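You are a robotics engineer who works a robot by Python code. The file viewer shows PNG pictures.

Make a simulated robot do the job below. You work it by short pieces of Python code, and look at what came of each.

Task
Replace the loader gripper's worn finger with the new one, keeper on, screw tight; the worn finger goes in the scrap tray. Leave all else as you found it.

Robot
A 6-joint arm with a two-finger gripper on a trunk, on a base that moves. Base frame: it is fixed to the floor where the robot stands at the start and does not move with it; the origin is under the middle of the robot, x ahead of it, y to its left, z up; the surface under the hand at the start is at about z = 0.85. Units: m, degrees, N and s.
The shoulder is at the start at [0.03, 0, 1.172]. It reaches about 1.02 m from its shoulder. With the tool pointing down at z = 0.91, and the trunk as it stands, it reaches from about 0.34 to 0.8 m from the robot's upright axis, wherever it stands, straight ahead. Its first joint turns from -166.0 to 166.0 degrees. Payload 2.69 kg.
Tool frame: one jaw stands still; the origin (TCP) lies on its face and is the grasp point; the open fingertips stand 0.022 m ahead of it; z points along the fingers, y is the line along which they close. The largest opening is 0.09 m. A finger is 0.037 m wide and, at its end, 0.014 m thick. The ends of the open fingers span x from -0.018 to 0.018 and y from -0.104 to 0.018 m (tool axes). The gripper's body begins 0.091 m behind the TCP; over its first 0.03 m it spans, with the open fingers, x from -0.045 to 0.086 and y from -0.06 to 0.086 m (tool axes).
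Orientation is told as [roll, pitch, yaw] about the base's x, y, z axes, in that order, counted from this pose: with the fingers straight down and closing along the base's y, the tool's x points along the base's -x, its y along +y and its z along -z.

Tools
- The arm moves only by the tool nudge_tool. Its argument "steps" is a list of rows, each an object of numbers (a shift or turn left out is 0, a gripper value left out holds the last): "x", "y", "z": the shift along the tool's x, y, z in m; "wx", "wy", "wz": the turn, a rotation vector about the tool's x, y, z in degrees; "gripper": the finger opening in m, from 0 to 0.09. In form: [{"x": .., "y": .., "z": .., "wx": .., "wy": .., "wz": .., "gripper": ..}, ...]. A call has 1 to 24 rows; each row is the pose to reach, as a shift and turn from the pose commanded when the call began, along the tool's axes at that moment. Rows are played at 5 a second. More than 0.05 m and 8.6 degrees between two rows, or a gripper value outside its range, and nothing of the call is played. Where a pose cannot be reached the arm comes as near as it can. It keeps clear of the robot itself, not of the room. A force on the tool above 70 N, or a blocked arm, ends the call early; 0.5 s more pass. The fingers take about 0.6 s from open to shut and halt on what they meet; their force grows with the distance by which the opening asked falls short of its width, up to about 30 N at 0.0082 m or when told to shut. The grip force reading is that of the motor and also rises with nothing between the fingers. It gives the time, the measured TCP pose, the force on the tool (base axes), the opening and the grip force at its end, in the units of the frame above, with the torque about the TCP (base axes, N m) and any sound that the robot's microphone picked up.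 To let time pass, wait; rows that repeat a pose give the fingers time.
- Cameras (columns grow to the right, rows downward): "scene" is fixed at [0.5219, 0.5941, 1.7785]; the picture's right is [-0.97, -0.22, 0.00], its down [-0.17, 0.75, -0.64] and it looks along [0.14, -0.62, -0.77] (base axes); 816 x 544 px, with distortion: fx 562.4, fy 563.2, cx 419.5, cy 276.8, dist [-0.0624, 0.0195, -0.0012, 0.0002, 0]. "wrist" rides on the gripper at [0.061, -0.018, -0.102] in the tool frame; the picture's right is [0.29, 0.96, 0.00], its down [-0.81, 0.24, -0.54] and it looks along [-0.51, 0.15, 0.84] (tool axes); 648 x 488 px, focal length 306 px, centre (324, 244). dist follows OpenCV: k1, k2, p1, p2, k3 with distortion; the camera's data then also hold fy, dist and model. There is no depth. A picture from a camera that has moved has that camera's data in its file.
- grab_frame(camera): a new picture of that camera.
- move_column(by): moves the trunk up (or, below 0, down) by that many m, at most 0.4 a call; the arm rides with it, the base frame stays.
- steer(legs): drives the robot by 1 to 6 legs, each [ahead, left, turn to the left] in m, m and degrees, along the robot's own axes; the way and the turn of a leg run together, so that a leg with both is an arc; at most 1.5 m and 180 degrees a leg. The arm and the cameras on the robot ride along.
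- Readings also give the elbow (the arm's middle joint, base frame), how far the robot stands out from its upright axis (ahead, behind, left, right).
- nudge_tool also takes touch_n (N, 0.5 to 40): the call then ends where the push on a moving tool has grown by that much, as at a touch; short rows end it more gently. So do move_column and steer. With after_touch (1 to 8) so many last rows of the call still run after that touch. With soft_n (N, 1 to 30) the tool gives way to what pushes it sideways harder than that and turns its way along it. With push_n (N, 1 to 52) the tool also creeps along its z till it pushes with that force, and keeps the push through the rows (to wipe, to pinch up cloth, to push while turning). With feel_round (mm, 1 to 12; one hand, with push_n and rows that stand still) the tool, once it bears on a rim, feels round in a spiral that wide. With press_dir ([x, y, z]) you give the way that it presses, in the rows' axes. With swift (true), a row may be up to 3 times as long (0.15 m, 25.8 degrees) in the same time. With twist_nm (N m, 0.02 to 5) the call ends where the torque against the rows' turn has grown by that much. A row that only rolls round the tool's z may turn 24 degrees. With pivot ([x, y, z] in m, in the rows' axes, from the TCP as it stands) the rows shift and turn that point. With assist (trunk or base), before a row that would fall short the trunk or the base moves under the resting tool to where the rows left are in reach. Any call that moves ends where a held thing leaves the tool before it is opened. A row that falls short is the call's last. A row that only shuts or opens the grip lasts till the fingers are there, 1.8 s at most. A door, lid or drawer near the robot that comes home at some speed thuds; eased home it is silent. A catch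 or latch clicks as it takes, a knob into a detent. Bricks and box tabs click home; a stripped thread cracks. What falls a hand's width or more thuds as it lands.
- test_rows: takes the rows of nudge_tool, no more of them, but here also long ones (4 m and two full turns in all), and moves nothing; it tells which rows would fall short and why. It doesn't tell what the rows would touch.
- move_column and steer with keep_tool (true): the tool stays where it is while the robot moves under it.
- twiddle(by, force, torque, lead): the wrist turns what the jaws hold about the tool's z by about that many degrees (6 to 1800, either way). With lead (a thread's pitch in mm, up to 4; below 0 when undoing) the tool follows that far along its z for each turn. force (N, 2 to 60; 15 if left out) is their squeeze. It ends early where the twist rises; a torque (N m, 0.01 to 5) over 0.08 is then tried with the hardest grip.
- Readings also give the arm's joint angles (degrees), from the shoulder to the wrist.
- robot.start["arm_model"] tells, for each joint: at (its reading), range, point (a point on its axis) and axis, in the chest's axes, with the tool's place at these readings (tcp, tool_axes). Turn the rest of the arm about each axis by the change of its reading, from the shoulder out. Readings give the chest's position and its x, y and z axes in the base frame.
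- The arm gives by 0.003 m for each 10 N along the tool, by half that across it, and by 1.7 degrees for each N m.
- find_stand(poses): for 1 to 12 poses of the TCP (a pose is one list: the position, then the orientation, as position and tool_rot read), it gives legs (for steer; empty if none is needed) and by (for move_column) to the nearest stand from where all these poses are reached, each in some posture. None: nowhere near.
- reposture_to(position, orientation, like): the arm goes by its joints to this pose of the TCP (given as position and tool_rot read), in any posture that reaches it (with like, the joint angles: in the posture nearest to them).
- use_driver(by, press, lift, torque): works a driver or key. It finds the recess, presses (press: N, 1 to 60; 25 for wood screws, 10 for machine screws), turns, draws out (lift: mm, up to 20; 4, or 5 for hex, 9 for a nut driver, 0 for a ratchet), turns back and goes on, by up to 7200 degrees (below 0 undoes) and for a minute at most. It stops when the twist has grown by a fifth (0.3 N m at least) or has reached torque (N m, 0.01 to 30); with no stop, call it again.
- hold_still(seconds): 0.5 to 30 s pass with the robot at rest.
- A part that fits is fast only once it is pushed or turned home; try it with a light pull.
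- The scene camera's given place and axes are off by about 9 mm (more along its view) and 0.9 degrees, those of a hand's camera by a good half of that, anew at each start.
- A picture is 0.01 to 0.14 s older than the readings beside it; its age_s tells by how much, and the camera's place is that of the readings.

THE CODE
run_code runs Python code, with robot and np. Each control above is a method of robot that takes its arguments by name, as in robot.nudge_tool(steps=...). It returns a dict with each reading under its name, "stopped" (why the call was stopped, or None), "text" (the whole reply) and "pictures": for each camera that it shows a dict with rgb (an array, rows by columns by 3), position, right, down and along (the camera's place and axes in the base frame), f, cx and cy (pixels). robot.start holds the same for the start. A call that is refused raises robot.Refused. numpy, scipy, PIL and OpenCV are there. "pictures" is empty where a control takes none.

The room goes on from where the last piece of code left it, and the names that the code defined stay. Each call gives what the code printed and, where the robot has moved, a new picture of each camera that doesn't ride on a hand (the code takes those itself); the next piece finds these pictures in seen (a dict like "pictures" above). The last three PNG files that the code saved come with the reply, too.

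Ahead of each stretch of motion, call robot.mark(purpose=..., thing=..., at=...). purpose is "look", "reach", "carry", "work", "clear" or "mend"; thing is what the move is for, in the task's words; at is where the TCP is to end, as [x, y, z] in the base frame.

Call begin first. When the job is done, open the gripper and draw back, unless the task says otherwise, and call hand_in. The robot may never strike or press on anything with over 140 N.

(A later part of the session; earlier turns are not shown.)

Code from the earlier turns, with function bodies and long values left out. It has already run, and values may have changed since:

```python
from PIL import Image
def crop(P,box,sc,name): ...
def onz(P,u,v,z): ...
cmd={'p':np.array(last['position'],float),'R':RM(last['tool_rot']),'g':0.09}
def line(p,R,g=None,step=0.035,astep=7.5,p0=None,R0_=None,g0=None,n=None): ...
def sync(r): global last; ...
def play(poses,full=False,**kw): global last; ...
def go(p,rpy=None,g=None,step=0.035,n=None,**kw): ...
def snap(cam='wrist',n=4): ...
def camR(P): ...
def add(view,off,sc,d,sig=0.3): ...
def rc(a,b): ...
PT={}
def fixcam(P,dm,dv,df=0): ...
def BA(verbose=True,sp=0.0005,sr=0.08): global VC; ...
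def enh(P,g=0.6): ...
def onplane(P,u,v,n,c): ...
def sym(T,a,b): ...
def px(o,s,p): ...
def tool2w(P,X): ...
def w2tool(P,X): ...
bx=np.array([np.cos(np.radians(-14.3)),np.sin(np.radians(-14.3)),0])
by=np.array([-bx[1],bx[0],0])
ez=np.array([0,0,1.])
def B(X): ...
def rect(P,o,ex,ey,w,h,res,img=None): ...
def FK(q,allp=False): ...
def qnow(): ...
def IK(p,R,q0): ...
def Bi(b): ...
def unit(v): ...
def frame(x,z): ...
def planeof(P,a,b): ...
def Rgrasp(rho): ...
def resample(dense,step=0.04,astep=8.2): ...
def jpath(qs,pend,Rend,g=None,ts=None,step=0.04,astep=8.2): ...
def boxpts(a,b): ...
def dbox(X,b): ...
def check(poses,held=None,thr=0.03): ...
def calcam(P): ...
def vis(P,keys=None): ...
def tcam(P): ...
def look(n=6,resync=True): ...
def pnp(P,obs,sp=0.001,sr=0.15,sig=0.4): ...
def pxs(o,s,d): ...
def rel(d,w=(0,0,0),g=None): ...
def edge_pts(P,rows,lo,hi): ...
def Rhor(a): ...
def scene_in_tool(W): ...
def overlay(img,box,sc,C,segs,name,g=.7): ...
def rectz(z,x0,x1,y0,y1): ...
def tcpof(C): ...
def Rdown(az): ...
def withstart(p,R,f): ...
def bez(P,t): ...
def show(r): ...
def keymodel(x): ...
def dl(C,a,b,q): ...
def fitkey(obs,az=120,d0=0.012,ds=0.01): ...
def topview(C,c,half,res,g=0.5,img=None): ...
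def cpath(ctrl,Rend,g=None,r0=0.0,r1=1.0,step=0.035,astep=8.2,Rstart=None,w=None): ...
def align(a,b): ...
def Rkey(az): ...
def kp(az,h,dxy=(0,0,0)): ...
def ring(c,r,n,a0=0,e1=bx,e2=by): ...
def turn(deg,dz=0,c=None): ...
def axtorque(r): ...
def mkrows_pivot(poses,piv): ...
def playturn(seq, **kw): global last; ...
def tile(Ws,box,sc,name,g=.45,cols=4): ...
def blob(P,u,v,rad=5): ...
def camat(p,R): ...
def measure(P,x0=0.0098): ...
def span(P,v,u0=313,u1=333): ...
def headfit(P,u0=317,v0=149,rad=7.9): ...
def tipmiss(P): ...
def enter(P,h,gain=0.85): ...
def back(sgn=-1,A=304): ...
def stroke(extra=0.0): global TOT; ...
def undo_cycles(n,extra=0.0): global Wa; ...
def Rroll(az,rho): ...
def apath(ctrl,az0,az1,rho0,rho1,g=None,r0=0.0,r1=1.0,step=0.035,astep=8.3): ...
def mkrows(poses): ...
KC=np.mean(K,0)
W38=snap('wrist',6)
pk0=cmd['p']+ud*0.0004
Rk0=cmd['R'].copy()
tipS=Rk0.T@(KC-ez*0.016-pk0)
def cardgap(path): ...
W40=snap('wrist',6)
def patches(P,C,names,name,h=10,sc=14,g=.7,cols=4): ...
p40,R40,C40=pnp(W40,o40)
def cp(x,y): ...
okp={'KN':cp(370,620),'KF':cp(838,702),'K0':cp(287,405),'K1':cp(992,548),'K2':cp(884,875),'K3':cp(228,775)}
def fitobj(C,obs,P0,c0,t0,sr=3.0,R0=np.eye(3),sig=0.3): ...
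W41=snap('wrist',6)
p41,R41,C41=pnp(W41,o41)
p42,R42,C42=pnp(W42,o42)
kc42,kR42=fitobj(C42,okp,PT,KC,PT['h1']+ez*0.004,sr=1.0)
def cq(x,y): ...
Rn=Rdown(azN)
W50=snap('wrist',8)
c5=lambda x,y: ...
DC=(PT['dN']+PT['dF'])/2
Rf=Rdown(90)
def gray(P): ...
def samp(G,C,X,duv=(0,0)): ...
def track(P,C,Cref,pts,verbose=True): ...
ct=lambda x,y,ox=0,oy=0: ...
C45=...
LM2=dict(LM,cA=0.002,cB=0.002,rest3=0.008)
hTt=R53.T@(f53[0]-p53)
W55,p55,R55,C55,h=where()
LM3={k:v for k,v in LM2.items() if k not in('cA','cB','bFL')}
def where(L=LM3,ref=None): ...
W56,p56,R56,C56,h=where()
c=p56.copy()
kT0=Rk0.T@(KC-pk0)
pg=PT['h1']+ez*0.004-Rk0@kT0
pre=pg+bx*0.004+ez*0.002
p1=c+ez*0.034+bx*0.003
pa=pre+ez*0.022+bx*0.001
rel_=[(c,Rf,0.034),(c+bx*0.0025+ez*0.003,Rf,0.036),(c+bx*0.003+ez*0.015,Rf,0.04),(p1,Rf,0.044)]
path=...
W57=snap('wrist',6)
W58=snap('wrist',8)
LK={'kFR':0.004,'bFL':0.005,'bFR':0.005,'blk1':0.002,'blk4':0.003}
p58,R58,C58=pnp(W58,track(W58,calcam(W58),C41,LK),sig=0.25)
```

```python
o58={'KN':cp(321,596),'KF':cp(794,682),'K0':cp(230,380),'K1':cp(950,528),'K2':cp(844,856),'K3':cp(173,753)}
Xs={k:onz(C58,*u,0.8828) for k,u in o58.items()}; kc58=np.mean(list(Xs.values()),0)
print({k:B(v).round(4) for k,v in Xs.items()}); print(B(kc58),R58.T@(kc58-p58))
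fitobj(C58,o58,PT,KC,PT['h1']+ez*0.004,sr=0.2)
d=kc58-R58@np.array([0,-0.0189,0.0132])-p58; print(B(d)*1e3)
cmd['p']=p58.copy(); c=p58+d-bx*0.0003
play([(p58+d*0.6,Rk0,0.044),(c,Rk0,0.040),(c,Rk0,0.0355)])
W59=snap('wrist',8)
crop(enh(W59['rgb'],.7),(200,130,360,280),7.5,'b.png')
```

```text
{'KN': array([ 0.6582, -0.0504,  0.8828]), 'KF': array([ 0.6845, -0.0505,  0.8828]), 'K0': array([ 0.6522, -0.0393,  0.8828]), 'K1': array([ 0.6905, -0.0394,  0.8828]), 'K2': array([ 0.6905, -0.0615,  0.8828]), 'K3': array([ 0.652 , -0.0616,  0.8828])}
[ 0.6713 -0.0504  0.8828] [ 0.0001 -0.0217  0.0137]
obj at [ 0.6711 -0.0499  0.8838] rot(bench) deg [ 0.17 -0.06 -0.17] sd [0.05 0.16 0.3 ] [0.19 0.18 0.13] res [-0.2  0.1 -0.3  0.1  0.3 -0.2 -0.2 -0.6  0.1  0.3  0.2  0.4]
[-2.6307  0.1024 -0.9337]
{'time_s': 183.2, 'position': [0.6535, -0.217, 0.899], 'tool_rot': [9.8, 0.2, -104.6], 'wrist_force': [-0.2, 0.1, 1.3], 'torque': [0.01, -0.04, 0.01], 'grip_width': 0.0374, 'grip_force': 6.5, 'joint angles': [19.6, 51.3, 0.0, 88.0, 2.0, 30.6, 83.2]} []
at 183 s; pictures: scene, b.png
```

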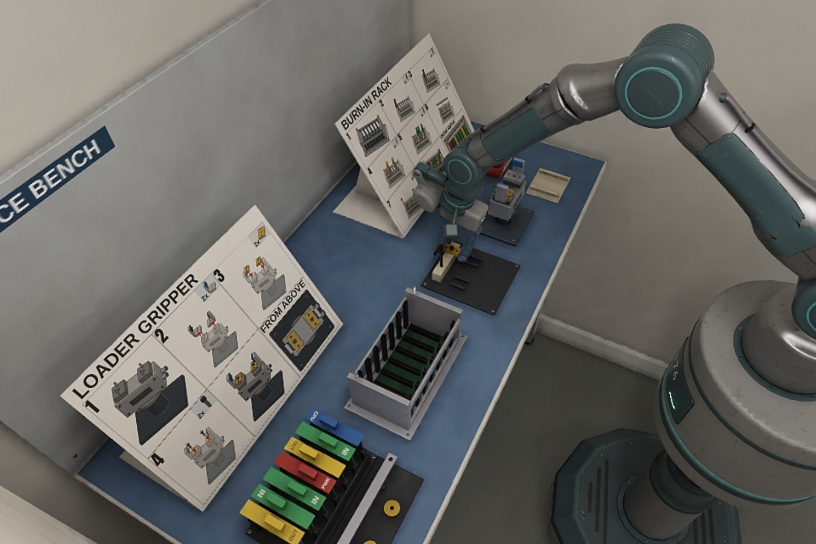

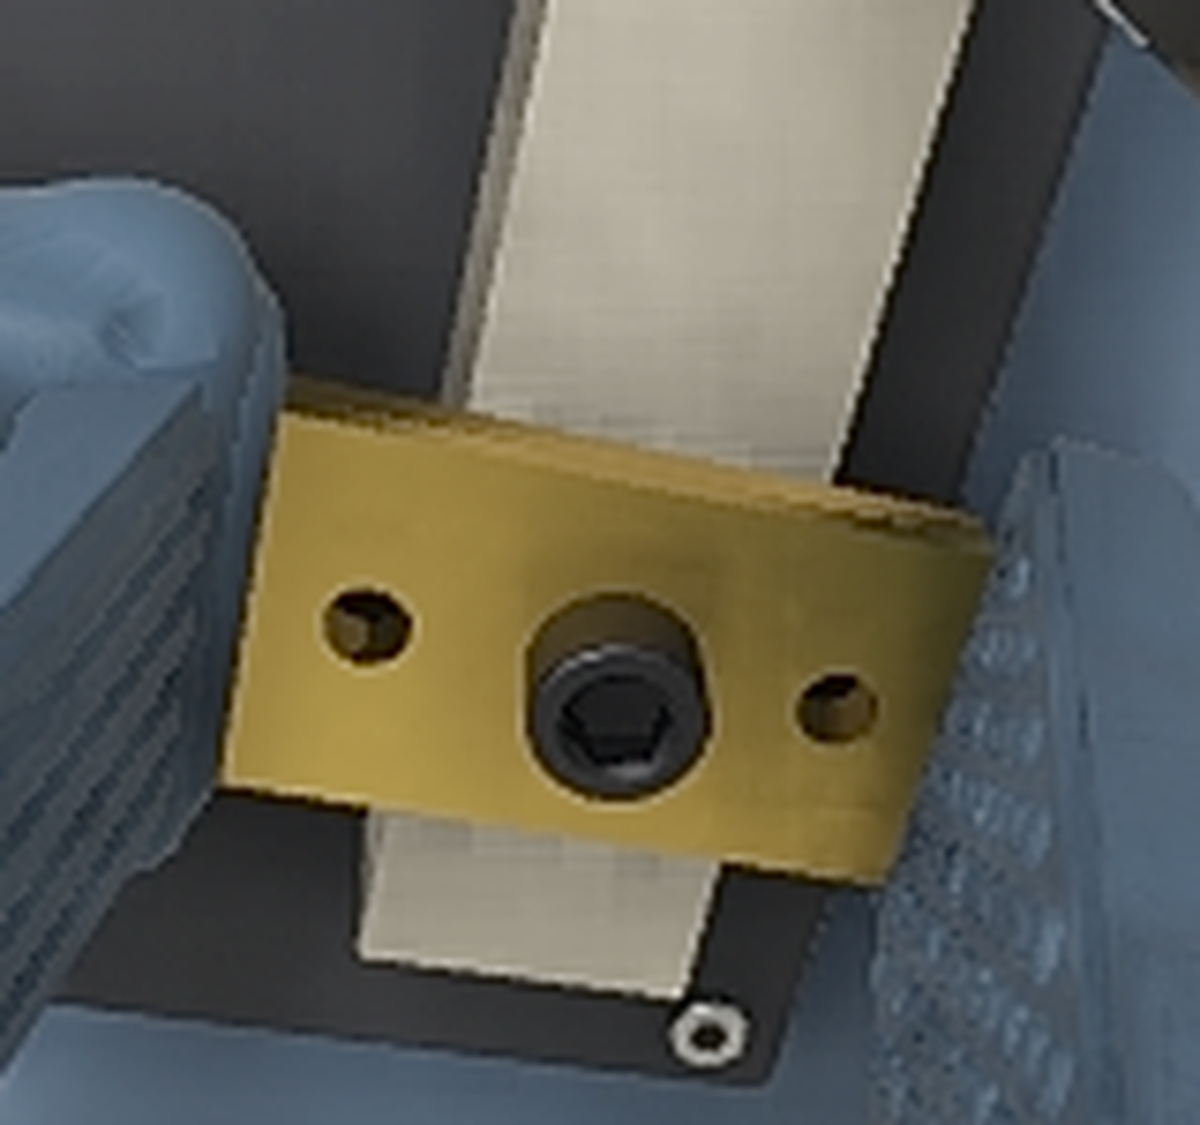

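```python
p57,R57,C57=pnp(W57,track(W57,calcam(W57),C45,LM3),sig=0.2)
# side plane of new finger (nt1 side) in W40
xN=Rn[:,0]
o=PT['nt1']-xN*0.004+ez*0.004
im1=np.array(rect(C40,o,xN,-ez,400,800,0.00005,enh(W40['rgb'],.7)))
im2=np.array(rect(C41,o,xN,-ez,400,800,0.00005,enh(W41['rgb'],.7)))
o=Bi(np.array([0.6231,-0.2626-0.004,1.0012+0.004]))
im3=np.array(rect(C57,o,by,-ez,400,800,0.00005,enh(W57['rgb'],.7)))
Image.fromarray(np.hstack([im1,im2,im3])).save('a.png')
crop(enh(W40['rgb'],.7),(0,0,130,90),9,'b.png')
crop(enh(W50['rgb'],.7),(440,135,520,215),12,'c.png')
```

```text
bNR [-0.91  0.62] 0.984; gkF [-2.33  1.9 ] 0.992; gA [-1.77  1.94] 0.982; gB [-2.55  1.51] 0.978; rest3 [-0.65  0.25] 0.985; bFR [-0.91  0.35] 0.882; 
pnp shift mm [0.47 0.41 0.38] [ 0.02 -0.06 -0.01] res px [ 0.1 -0.  -0.2  0.  -0.  -0.1  0.2  0.   0.1 -0.  -0.1  0.1] 
 tcp [ 0.5396 -0.4057  0.995 ] [  -0.09    0.17 -104.06]
at 183 s; pictures: a.png, b.png, c.png
```

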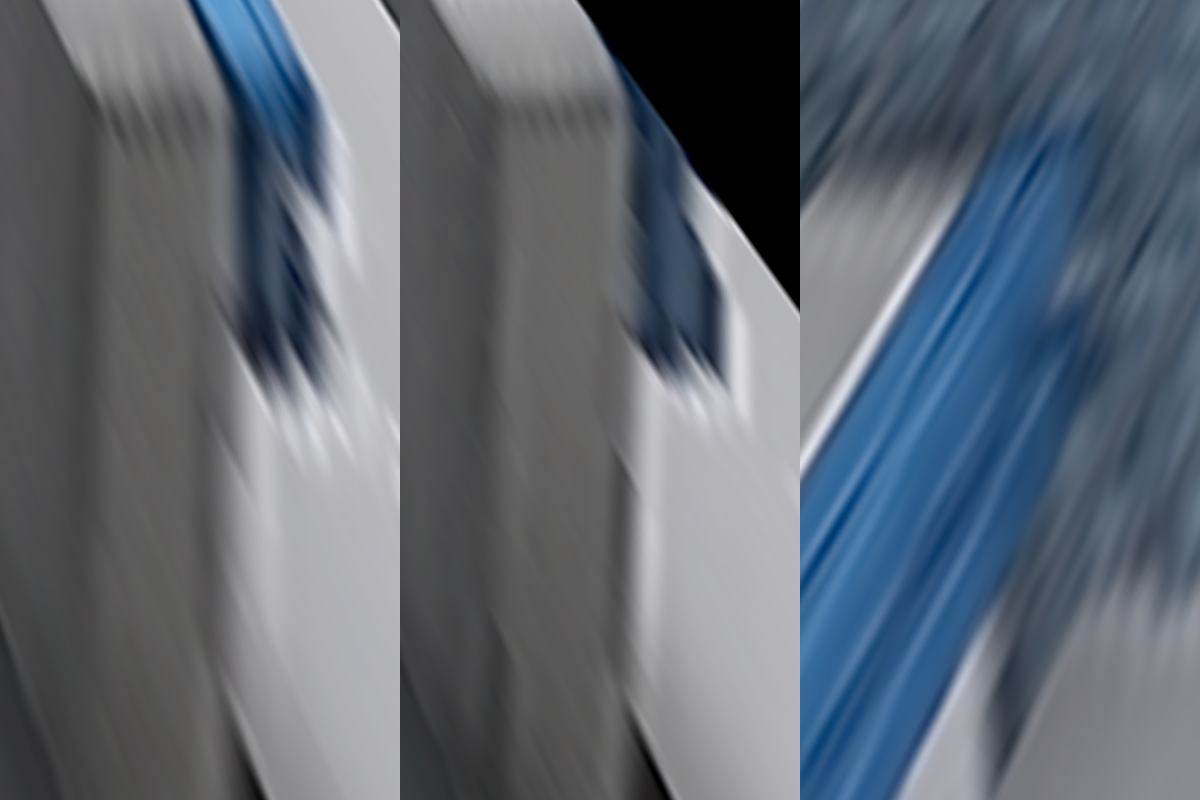

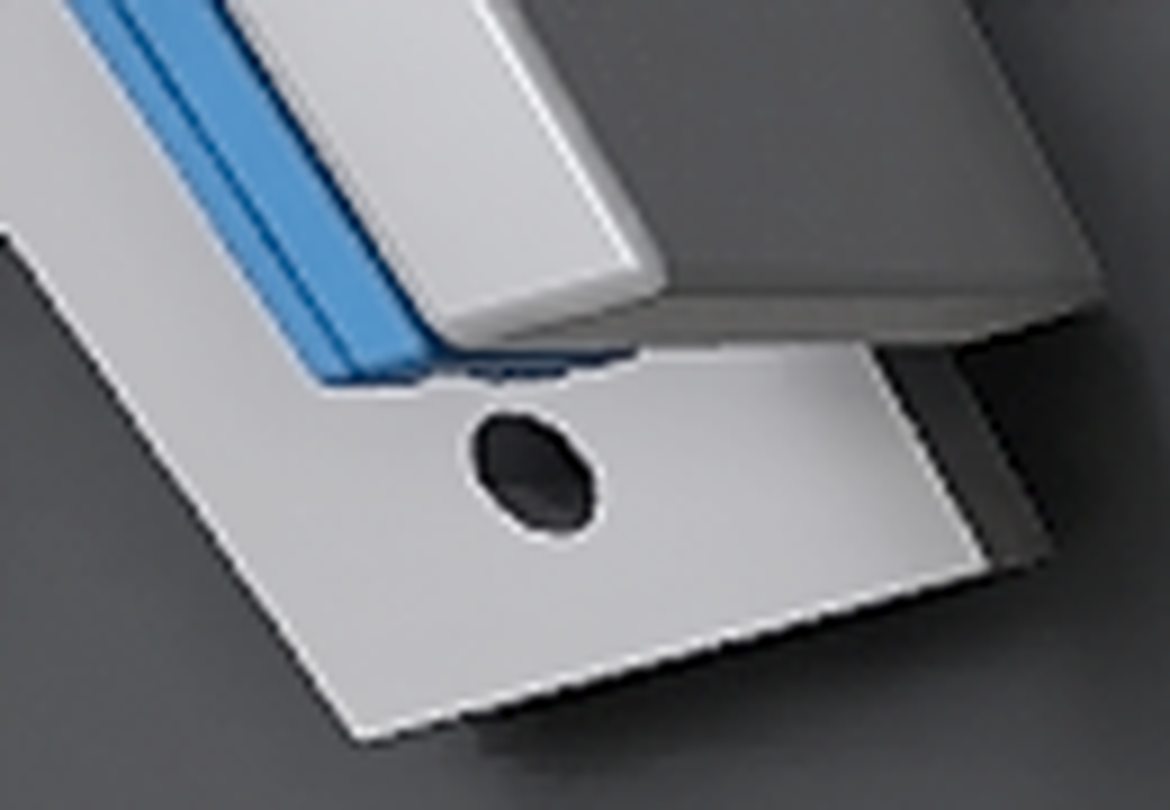

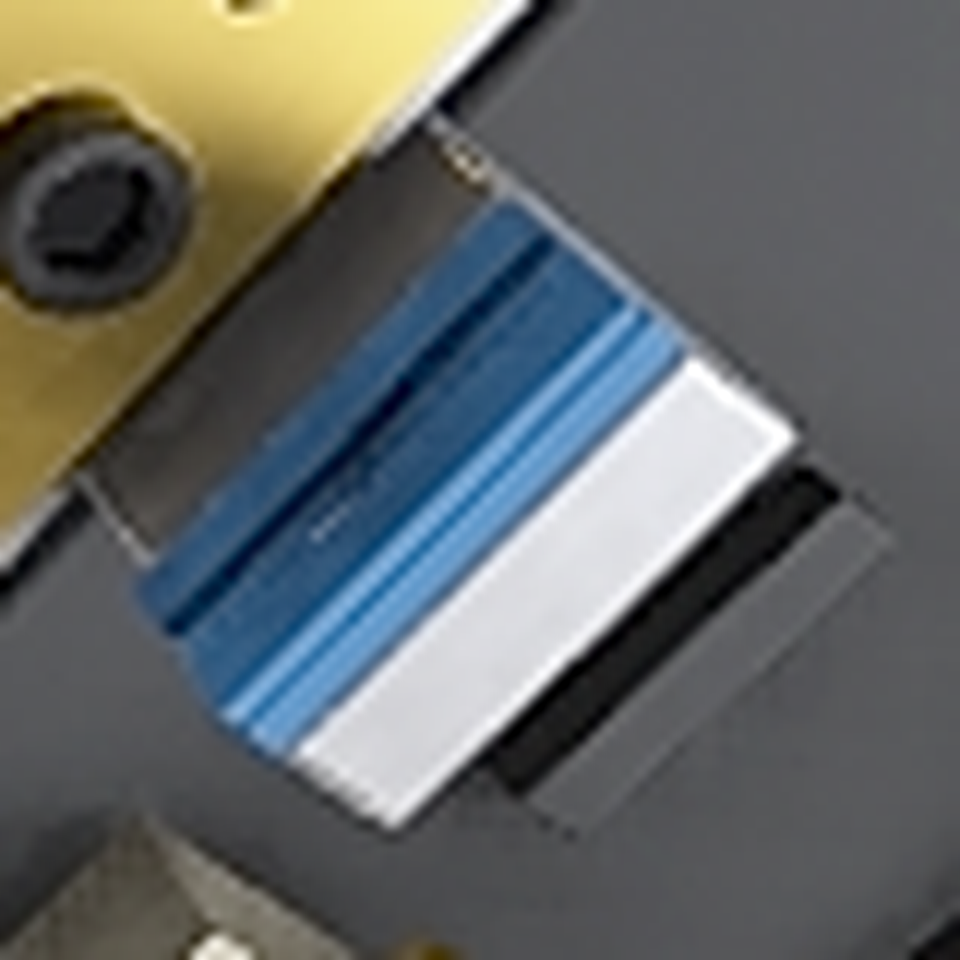

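```python
p59,R59,C59=pnp(W59,track(W59,calcam(W59),C41,LK),sig=0.25)
okp2={'KN':cp(367,627),'KF':cp(837,709),'K0':cp(280,410),'K1':cp(994,555),'K2':cp(884,884),'K3':cp(221,783)}
kc59=np.mean([onz(C59,*u,0.8830) for u in okp2.values()],0); kT1=R59.T@(kc59-p59); print(kT1, B(p59-cmd['p'])*1e3)
KS=DC+ez*0.0016
pks=KS-Rk0@kT1
robot.mark(purpose='carry',thing='keeper with its screw',at=[float(v) for v in pks])
c=cmd['p'].copy(); p1=c+ez*0.017
hov=pks+ez*0.018+by*0.0045-bx*0.001; pa=hov+ez*0.009+by*0.004
path=[(c+ez*0.003,Rk0,None),(c+ez*0.009,Rk0,None),(p1,Rk0,None)]
path+=withstart(p1,Rk0,lambda:cpath([p1,p1+ez*0.06,p1+ez*0.17-by*0.03,pa+ez*0.075+by*0.04+bx*0.02,pa+ez*0.03+by*0.014,pa],Rk0,step=0.024))+[(hov+ez*0.003+by*0.001,Rk0,None),(hov,Rk0,None)]
check(path[4:-6],held=[tipS],thr=0.03)
for p,_,_ in path: print(B(p+Rk0@tipS).round(3),end='')
```

```text
kFR [0.4  2.21] 0.923; bFL [0.23 1.66] 0.942; bFR [-0.03  1.53] 0.914; blk1 [0.39 1.8 ] 0.941; blk4 [0.76 2.3 ] 0.996; 
pnp shift mm [-0.31  0.77 -0.19] [ 0.12 -0.    0.08] res px [-0.  -0.3  0.1  0.   0.   0.   0.1  0.3 -0.1 -0.1] 
 tcp [ 0.654  -0.2185  0.8994] [   9.85    0.25 -104.37]
[-0.0008 -0.0189  0.0134] [0.3591 0.3337 0.3619]
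8 rows; end q [31. 36. 88.  4. 46. 71.] {('held', 'loader'): (0.027, 6)}
[ 0.671 -0.05   0.869][ 0.671 -0.05   0.875][ 0.671 -0.05   0.883][ 0.671 -0.052  0.906][ 0.67  -0.057  0.929][ 0.669 -0.064  0.951][ 0.667 -0.074  0.971][ 0.663 -0.087  0.99 ][ 0.658 -0.103  1.006][ 0.652 -0.121  1.018][ 0.645 -0.141  1.026][ 0.637 -0.162  1.03 ][ 0.628 -0.184  1.027][ 0.62  -0.203  1.019][ 0.614 -0.219  1.004][ 0.611 -0.231  0.984][ 0.611 -0.234  0.978][ 0.611 -0.235  0.975]
at 183 s; pictures: none, as the robot has not moved
```

```python
play(path)
W60=snap('wrist',10)
crop(enh(W60['rgb'],.7),(200,130,360,280),7.5,'b.png')
Image.fromarray(enh(W60['rgb'],.7)).resize((1296,976),Image.LANCZOS).save('a.png')
LG={'gkF':0.004,'gA':0.003,'gB':0.003}
o38=track(W38,calcam(W38),C45,LG); o38.update({'dN':cp(381,606),'dF':cp(841,686),'gkN':(564/2,79/2)})
p38,R38,C38=pnp(W38,o38,sig=0.25)
print('old keeper',{k:B(onz(C38,*u,0.9736)).round(4) for k,u in okp.items()})
LG2=dict(LG,gkN=0.004)
rd60=patches(W60,calcam(W60),['bNR','cA','cB','gkN'],'c.png')
o60=track(W60,calcam(W60),C38,LG2)
```

```text
{'time_s': 187.3, 'position': [0.5506, -0.3803, 1.0075], 'tool_rot': [9.8, 0.2, -104.6], 'wrist_force': [0.2, 0.3, -0.5], 'torque': [-0.01, -0.01, -0.01], 'grip_width': 0.0374, 'grip_force': 6.6, 'joint angles': [37.8, 40.1, 0.0, 90.0, 6.3, 40.7, 62.3]} []
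gkF [-1.12  1.35] 0.97; gA [-1.07 -1.15] 0.682; gB [-1.12  1.43] 0.737; 
pnp shift mm [ 0.33 -0.48 -0.62] [ 0.28 -0.02  0.19] res px [ 0.4 -0.6 -0.2  1.6  0.4 -0.5 -0.6 -0.4 -0.4 -0.3  0.1 -0. ] 
 tcp [ 0.5486 -0.3879  0.9899] [  10.11    0.46 -104.41]
old keeper {'KN': array([ 0.5981, -0.2404,  0.9736]), 'KF': array([ 0.6243, -0.2405,  0.9736]), 'K0': array([ 0.5923, -0.2292,  0.9736]), 'K1': array([ 0.6301, -0.2295,  0.9736]), 'K2': array([ 0.6302, -0.2515,  0.9736]), 'K3': array([ 0.5922, -0.2514,  0.9736])}
bNR dot at [142 142]
cA dot at [423 138]
cB dot at [704 134]
gkN dot at [973 140]
gkF [-1.41 -0.79] 0.989; gA [-1.44 -0.9 ] 0.988; gB [-0.97 -0.91] 0.813; gkN [-1.53 -1.18] 0.975;
at 187 s; pictures: scene, b.png, a.png, c.png
```

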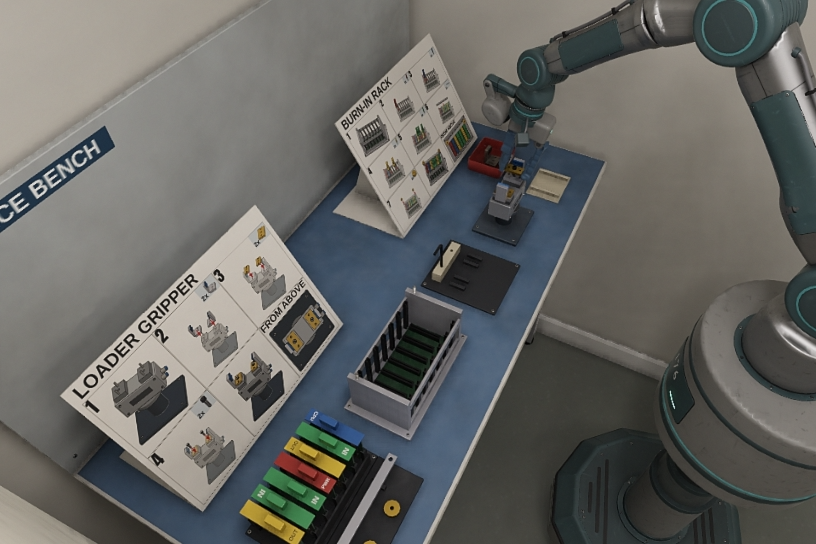

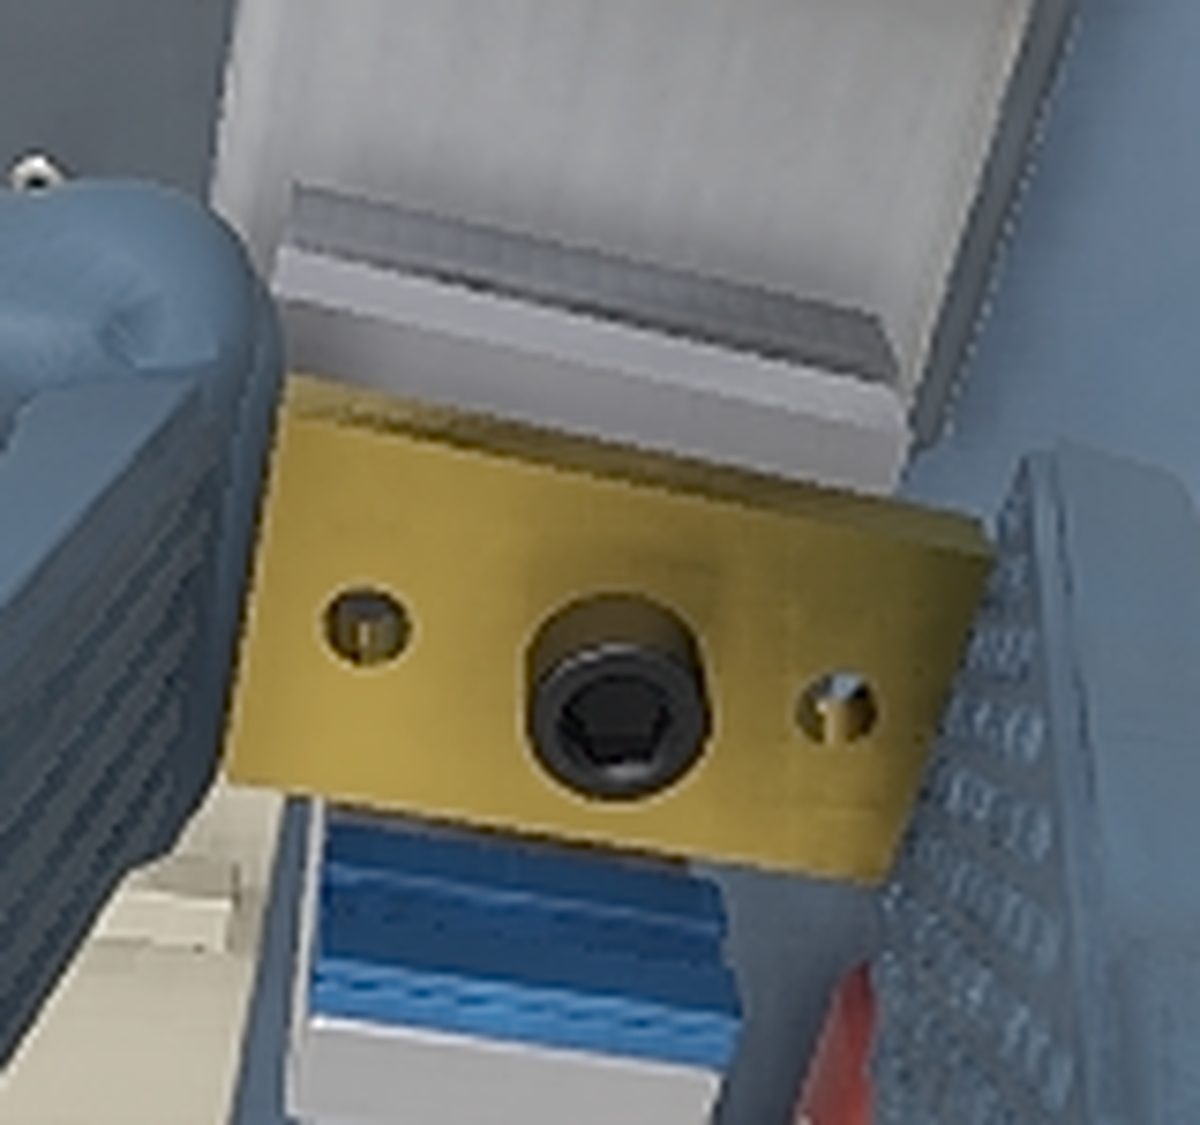

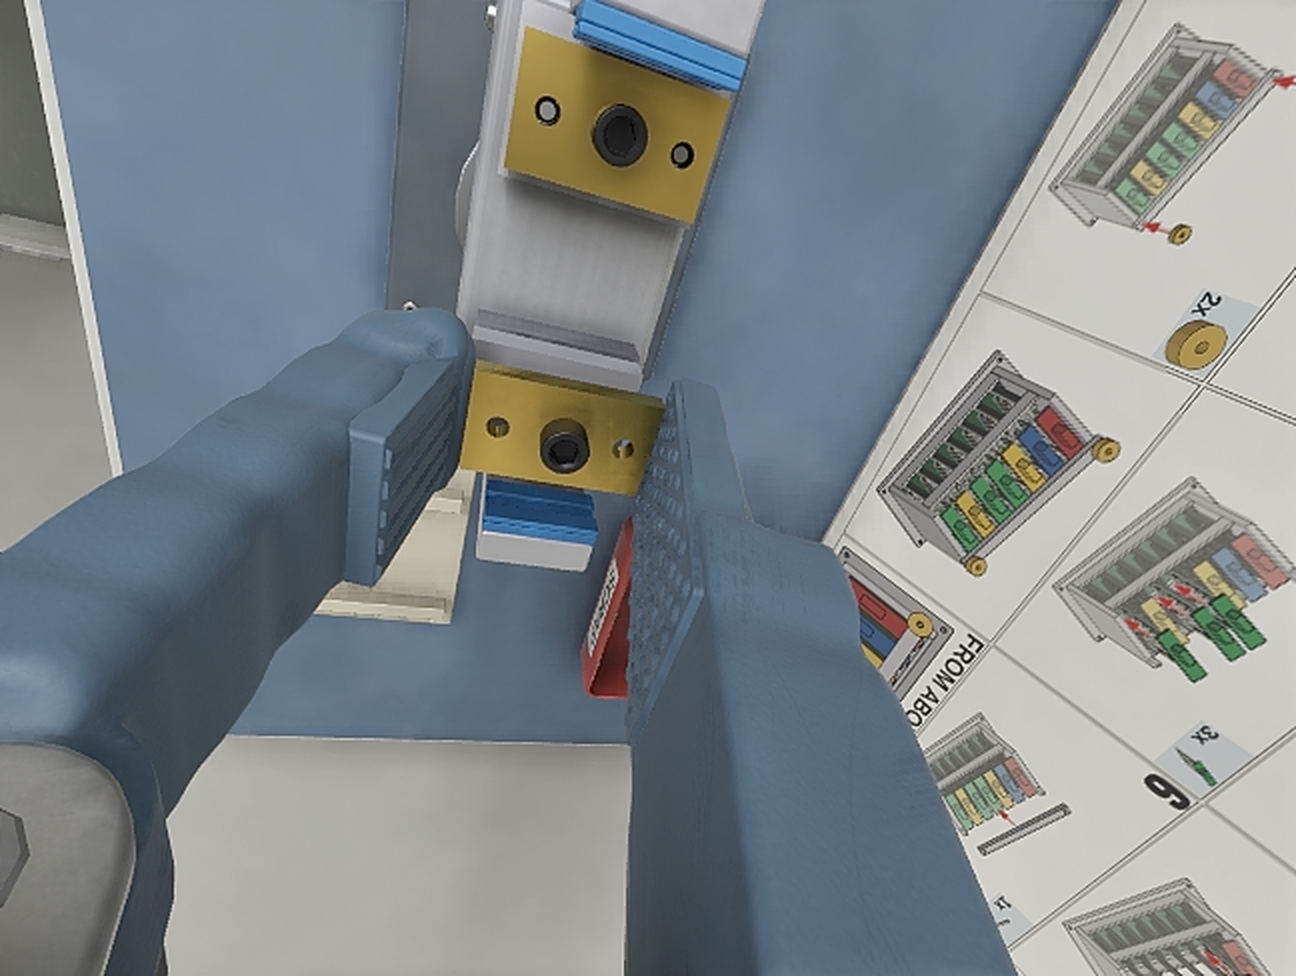

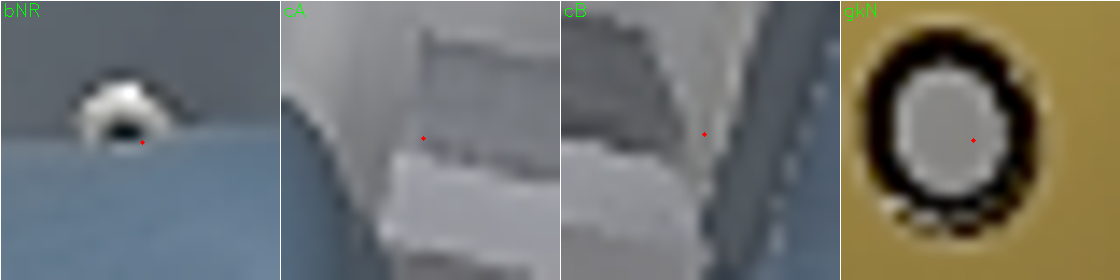

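```python
PT['f0']=onz(C57,*cq(424,129),0.9696);PT['f1']=onz(C57,*cq(1003,312),0.9696);PT['fC']=onz(C57,*cq(669,405),0.9696)
PT['t0']=onz(C57,*cq(362,865),1.0010);PT['t1']=onz(C57,*cq(727,956),1.0010)
print({k:B(PT[k]).round(4) for k in ['f0','f1','fC','t0','t1']})
rd=patches(W60,calcam(W60),['gkF','gA','gB','gkN','f0','f1','t0','t1','rest3','gkc2','bNR'],'c.png')
```

```text
{'f0': array([ 0.591 , -0.227 ,  0.9696]), 'f1': array([ 0.6309, -0.2271,  0.9696]), 'fC': array([ 0.611 , -0.2398,  0.9696]), 't0': array([ 0.5993, -0.2624,  1.001 ]), 't1': array([ 0.6222, -0.2624,  1.001 ])}
gkF dot at [138 137]
gA dot at [414 146]
gB dot at [706 139]
gkN dot at [973 140]
f0 dot at [138 421]
f1 dot at [417 414]
t0 dot at [704 423]
t1 dot at [983 420]
rest3 dot at [139 699]
gkc2 dot at [413 697]
bNR dot at [702 702]
at 187 s; pictures: c.png
```

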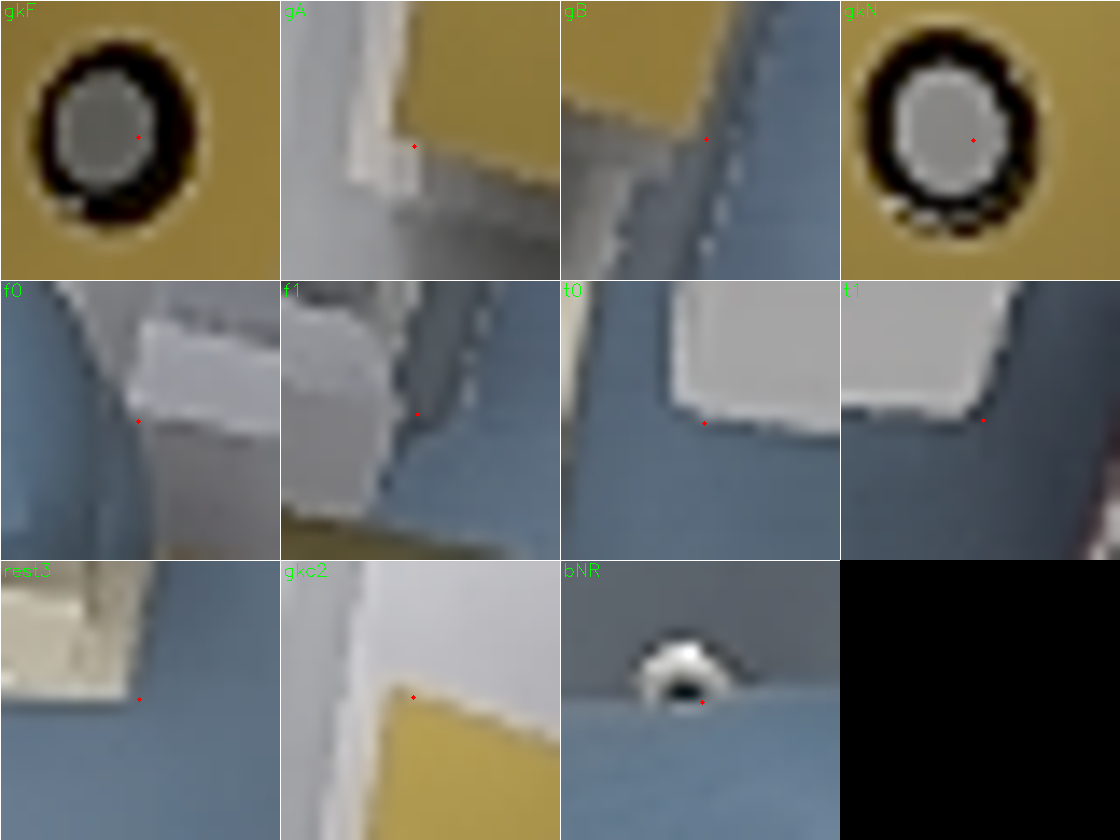

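```python
o60=rd({'gkF':(114,132),'gA':(392,134),'gB':(692,137),'gkN':(950,131),'f0':(120,408),'f1':(402,406),'t0':(674,412),'t1':(968,420),'rest3':(130,699),'gkc2':(390,682),'bNR':(685,695)})
p60,R60,C60=pnp(W60,o60,sig=0.3)
print('by hand',(B(p60+R60@kT1-KS)*1e3).round(2))
k60=fitobj(C60,okp2,PT,KC,KS+ez*0.018,sr=0.5)
kz=(p60+R60@kT1)[2]
print('holes',[B(onz(C60,*okp2[k],kz)-PT[d]).round(4) for k,d in (('KN','dN'),('KF','dF'))])
sh=onz(C60,*cp(618,722),kz+0.006); print('screw-hole',(B(sh-PT['fC'])*1e3).round(2))
sT=R60.T@(sh-p60); kT1=R60.T@(np.mean([onz(C60,*okp2[k],kz) for k in ('KN','KF')],0)-p60); print(kT1,sT)
```

```text
pnp shift mm [ 0.54 -0.24  0.07] [0.   0.   0.08] res px [ 0.4 -0.3 -0.   0.1 -0.3 -0.4  0.1 -0.2 -0.1  0.3 -0.2  0.2  0.5  0.4
 -0.4 -0.3 -0.2 -0.1  0.   0.1  0.3  0.1] 
 tcp [ 0.5509 -0.3828  1.0078] [   9.85    0.1  -104.33]
by hand [ 0.69  4.59 17.83]
obj at [ 0.6119 -0.2349  0.9928] rot(bench) deg [ 0.36 -0.12 -0.14] sd [0.05 0.18 0.31] [0.4  0.37 0.2 ] res [-0.1 -0.1 -0.2  0.2  0.3  0.  -0.1 -0.3  0.2  0.1 -0.1  0.1]
holes [array([0.0006, 0.0046, 0.0194]), array([0.0009, 0.0046, 0.0194])]
screw-hole [ 1.27  4.42 27.83]
[-0.0008 -0.0189  0.0134] [-0.0006 -0.0177  0.0075]
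at 187 s; pictures: none, as the robot has not moved
```

```python
cmd['p']=p60.copy()
LG3={'gkF':0.004,'gkN':0.004,'gA':0.003,'gB':0.002,'t0':0.002,'t1':0.002,'rest3':0.008,'gkc2':0.002}
def wherek():
    P=snap('wrist',8); o=track(P,calcam(P),C60,LG3); p,R,C=pnp(P,o,sig=0.25)
    print('keeper-seat mm',(B(p+R@kT1-KS)*1e3).round(2),'screw-hole',(B(p+R@sT-PT['fC'])*1e3).round(2)[:2]); crop(enh(P['rgb'],.7),(200,130,360,280),7.5,'b.png'); return P,p,R,C
play([(p60+Bi(np.array(d)),Rk0,None) for d in ([-0.0005,-0.001,-0.002],[-0.001,-0.0024,-0.004],[-0.0011,-0.0042,-0.0050])])
W61,p61,R61,C61=wherek()
```

```text
{'time_s': 188.4, 'position': [0.5477, -0.3863, 1.0027], 'tool_rot': [9.8, 0.2, -104.6], 'wrist_force': [0.1, -0.1, 0.7], 'torque': [-0.03, 0.01, 0.01], 'grip_width': 0.0374, 'grip_force': 6.9, 'joint angles': [38.2, 40.6, 0.0, 90.0, 6.4, 40.3, 61.7]} []
gkF [-2.35  1.94] 0.985; gkN [-3.27  1.7 ] 0.975; gA [-3.48  1.67] 0.987; gB [-2.45  1.88] 0.88; t0 [-3.5   3.22] 0.993; t1 [-2.77  3.14] 0.995; rest3 [-1.35  0.97] 0.991; 
pnp shift mm [ 1.29  0.58 -1.31] [-0.05  0.04  0.07] res px [-0.1 -0.1 -0.  -0.1  0.   0.1  0.1  0.1  0.1 -0.1 -0.  -0.  -0.1  0.1] 
 tcp [ 0.5484 -0.3873  1.003 ] [   9.92    0.12 -104.36]
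keeper-seat mm [-0.64 -0.39 12.94] screw-hole [-0.1  -0.55]
at 188 s; pictures: scene, b.png
```

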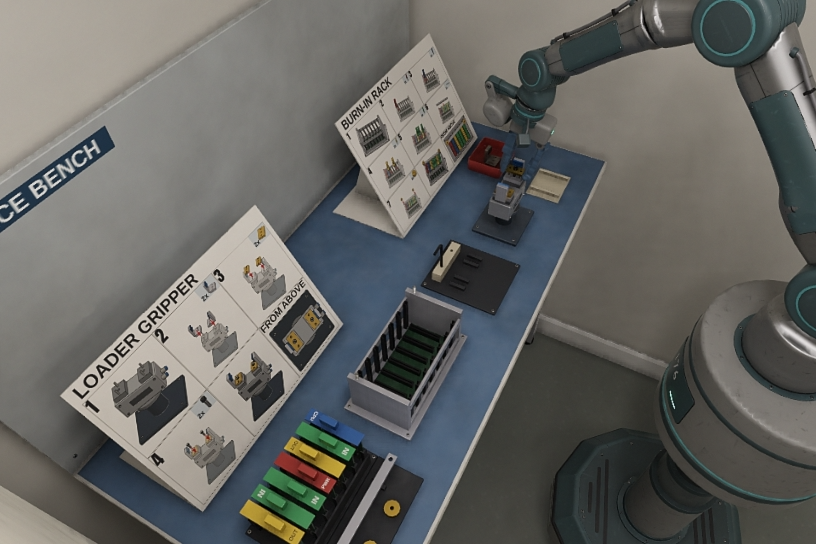

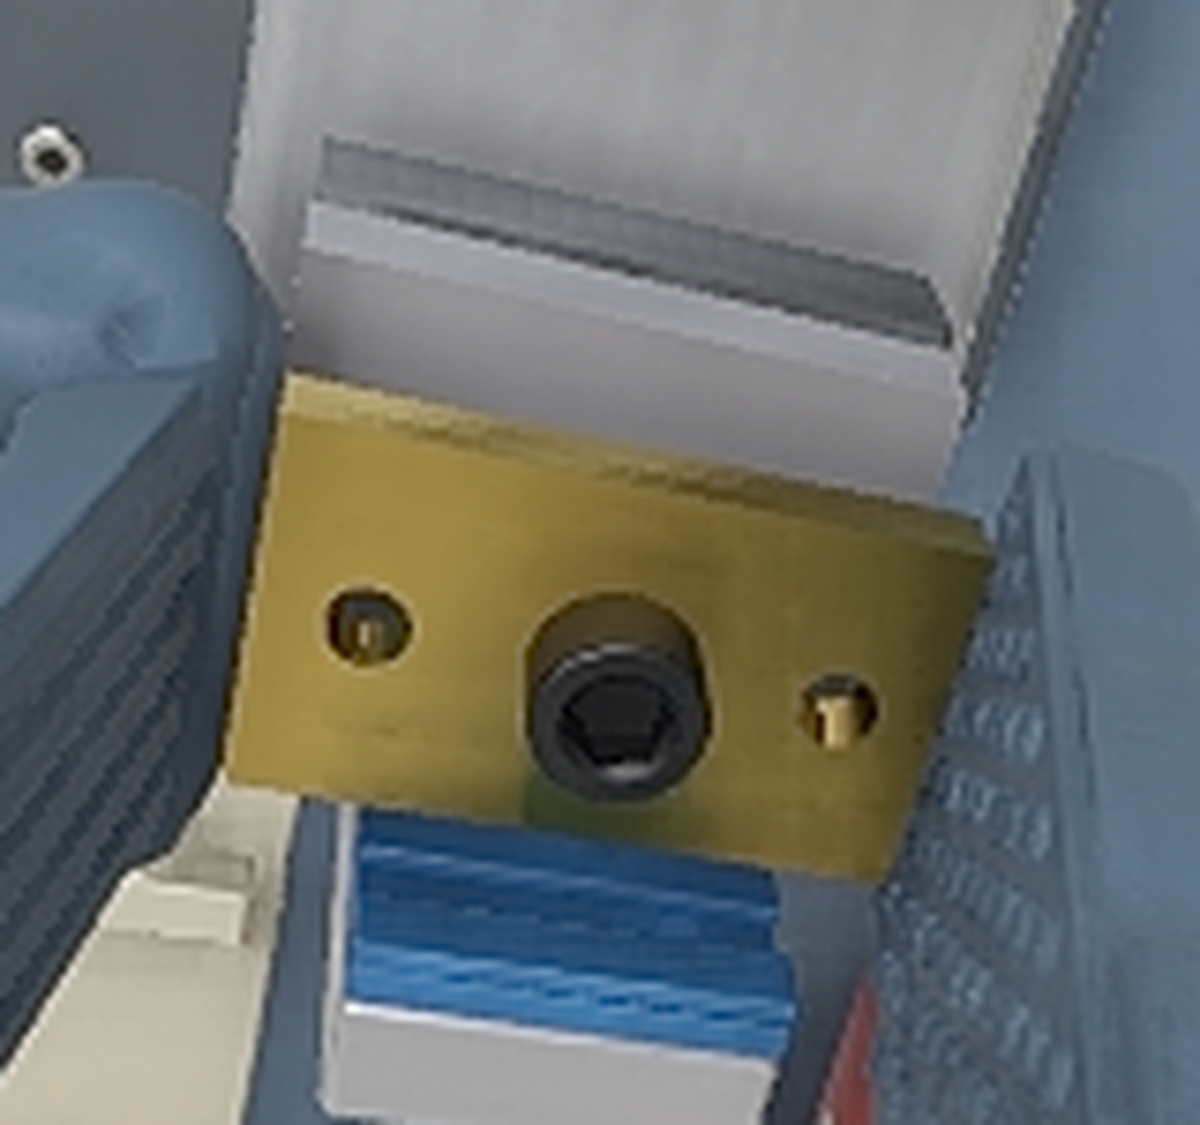

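```python
c=cmd['p'].copy()
play([(c+Bi(np.array(d)),Rk0,None) for d in ([0.0001,0.0005,-0.0008],[0.0002,0.0005,-0.002],[0.0003,0.0005,-0.004],[0.0005,0.0004,-0.0068],[0.0006,0.0004,-0.0088])],touch_n=3)
W62,p62,R62,C62=wherek()
```

```text
{'time_s': 189.7, 'position': [0.5491, -0.3854, 0.9935], 'tool_rot': [9.8, 0.2, -104.6], 'wrist_force': [-0.9, -0.1, 0.2], 'torque': [0.02, 0.0, 0.0], 'grip_width': 0.0374, 'grip_force': 7.0, 'joint angles': [38.2, 41.5, 0.0, 90.1, 6.5, 39.4, 61.6]} []
gkF [ 1.42 -1.94] 0.969; gkN [ 1.2 -2.5] 0.96; gA [ 0.99 -2.52] 0.991; gB [ 0.95 -2.29] 0.827; t0 [ 0.32 -1.28] 0.993; t1 [-0.3  -1.29] 0.967; rest3 [-0.57 -0.92] 0.992; 
pnp shift mm [-0.35 -0.56 -0.1 ] [-0.09  0.01  0.19] res px [-0.2 -0.1 -0.1 -0.1 -0.1  0.   0.1  0.5 -0.2 -0.2  0.5  0.   0.   0. ] 
 tcp [ 0.549  -0.3871  0.9936] [   9.85    0.13 -104.35]
keeper-seat mm [-0.06 -0.02  3.62] screw-hole [ 0.48 -0.18]
at 190 s; pictures: scene, b.png
```

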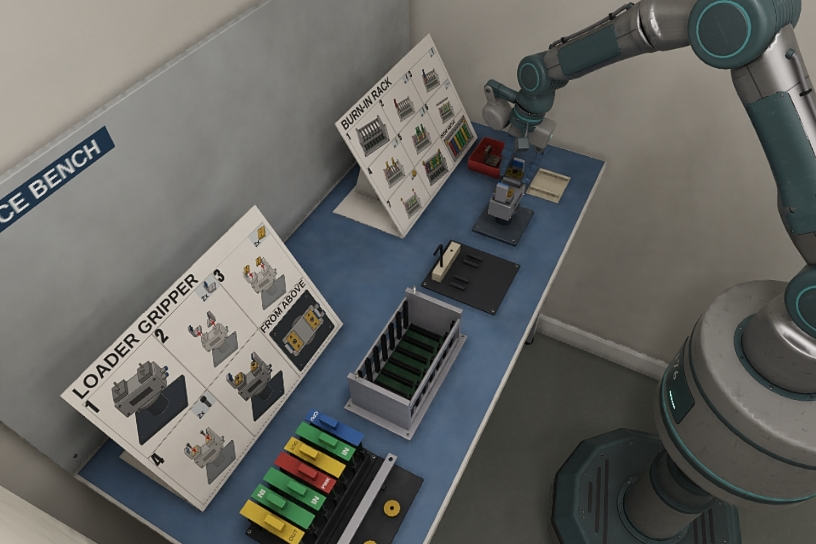

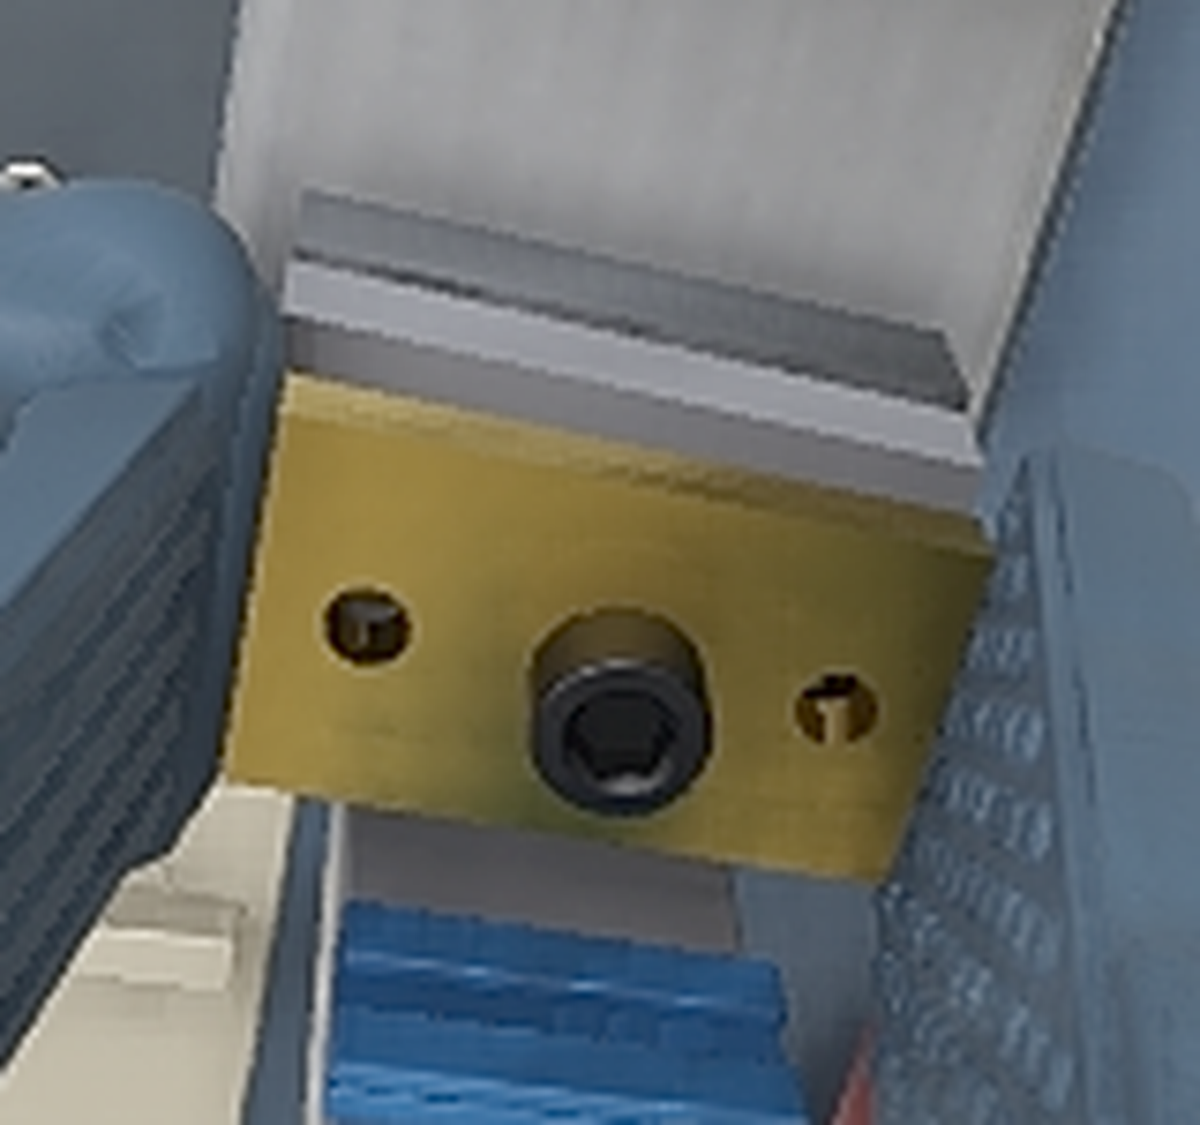

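```python
c=cmd['p'].copy()
play([(c-ez*h,Rk0,None) for h in (0.001,0.002,0.003,0.0039)],touch_n=3)
W63,p63,R63,C63=wherek()
```

```text
{'time_s': 190.7, 'position': [0.5493, -0.3858, 0.9908], 'tool_rot': [9.8, 0.1, -104.6], 'wrist_force': [-0.7, -1.3, 0.7], 'torque': [-0.04, 0.02, 0.06], 'grip_width': 0.0374, 'grip_force': 7.1, 'joint angles': [38.1, 41.7, 0.0, 90.0, 6.4, 39.2, 61.7]} []
gkF [-1.03  0.29] 0.987; gkN [-1.01  0.14] 0.982; gA [-0.95 -0.24] 0.994; gB [-1.55 -0.5 ] 0.809; t0 [-1.   -0.08] 0.989; t1 [-2.23 -0.03] 0.928; rest3 [-0.79 -0.01] 0.99; 
pnp shift mm [ 0.39 -0.07  0.21] [0.03 0.03 0.13] res px [-0.2 -0.1 -0.1 -0.2 -0.2  0.1  0.4  0.6 -0.5 -0.2  0.8 -0.1 -0.1 -0. ] 
 tcp [ 0.5494 -0.3874  0.9913] [   9.85    0.03 -104.31]
keeper-seat mm [ 0.34 -0.33  1.34] screw-hole [ 0.88 -0.47]
at 191 s; pictures: scene, b.png
```

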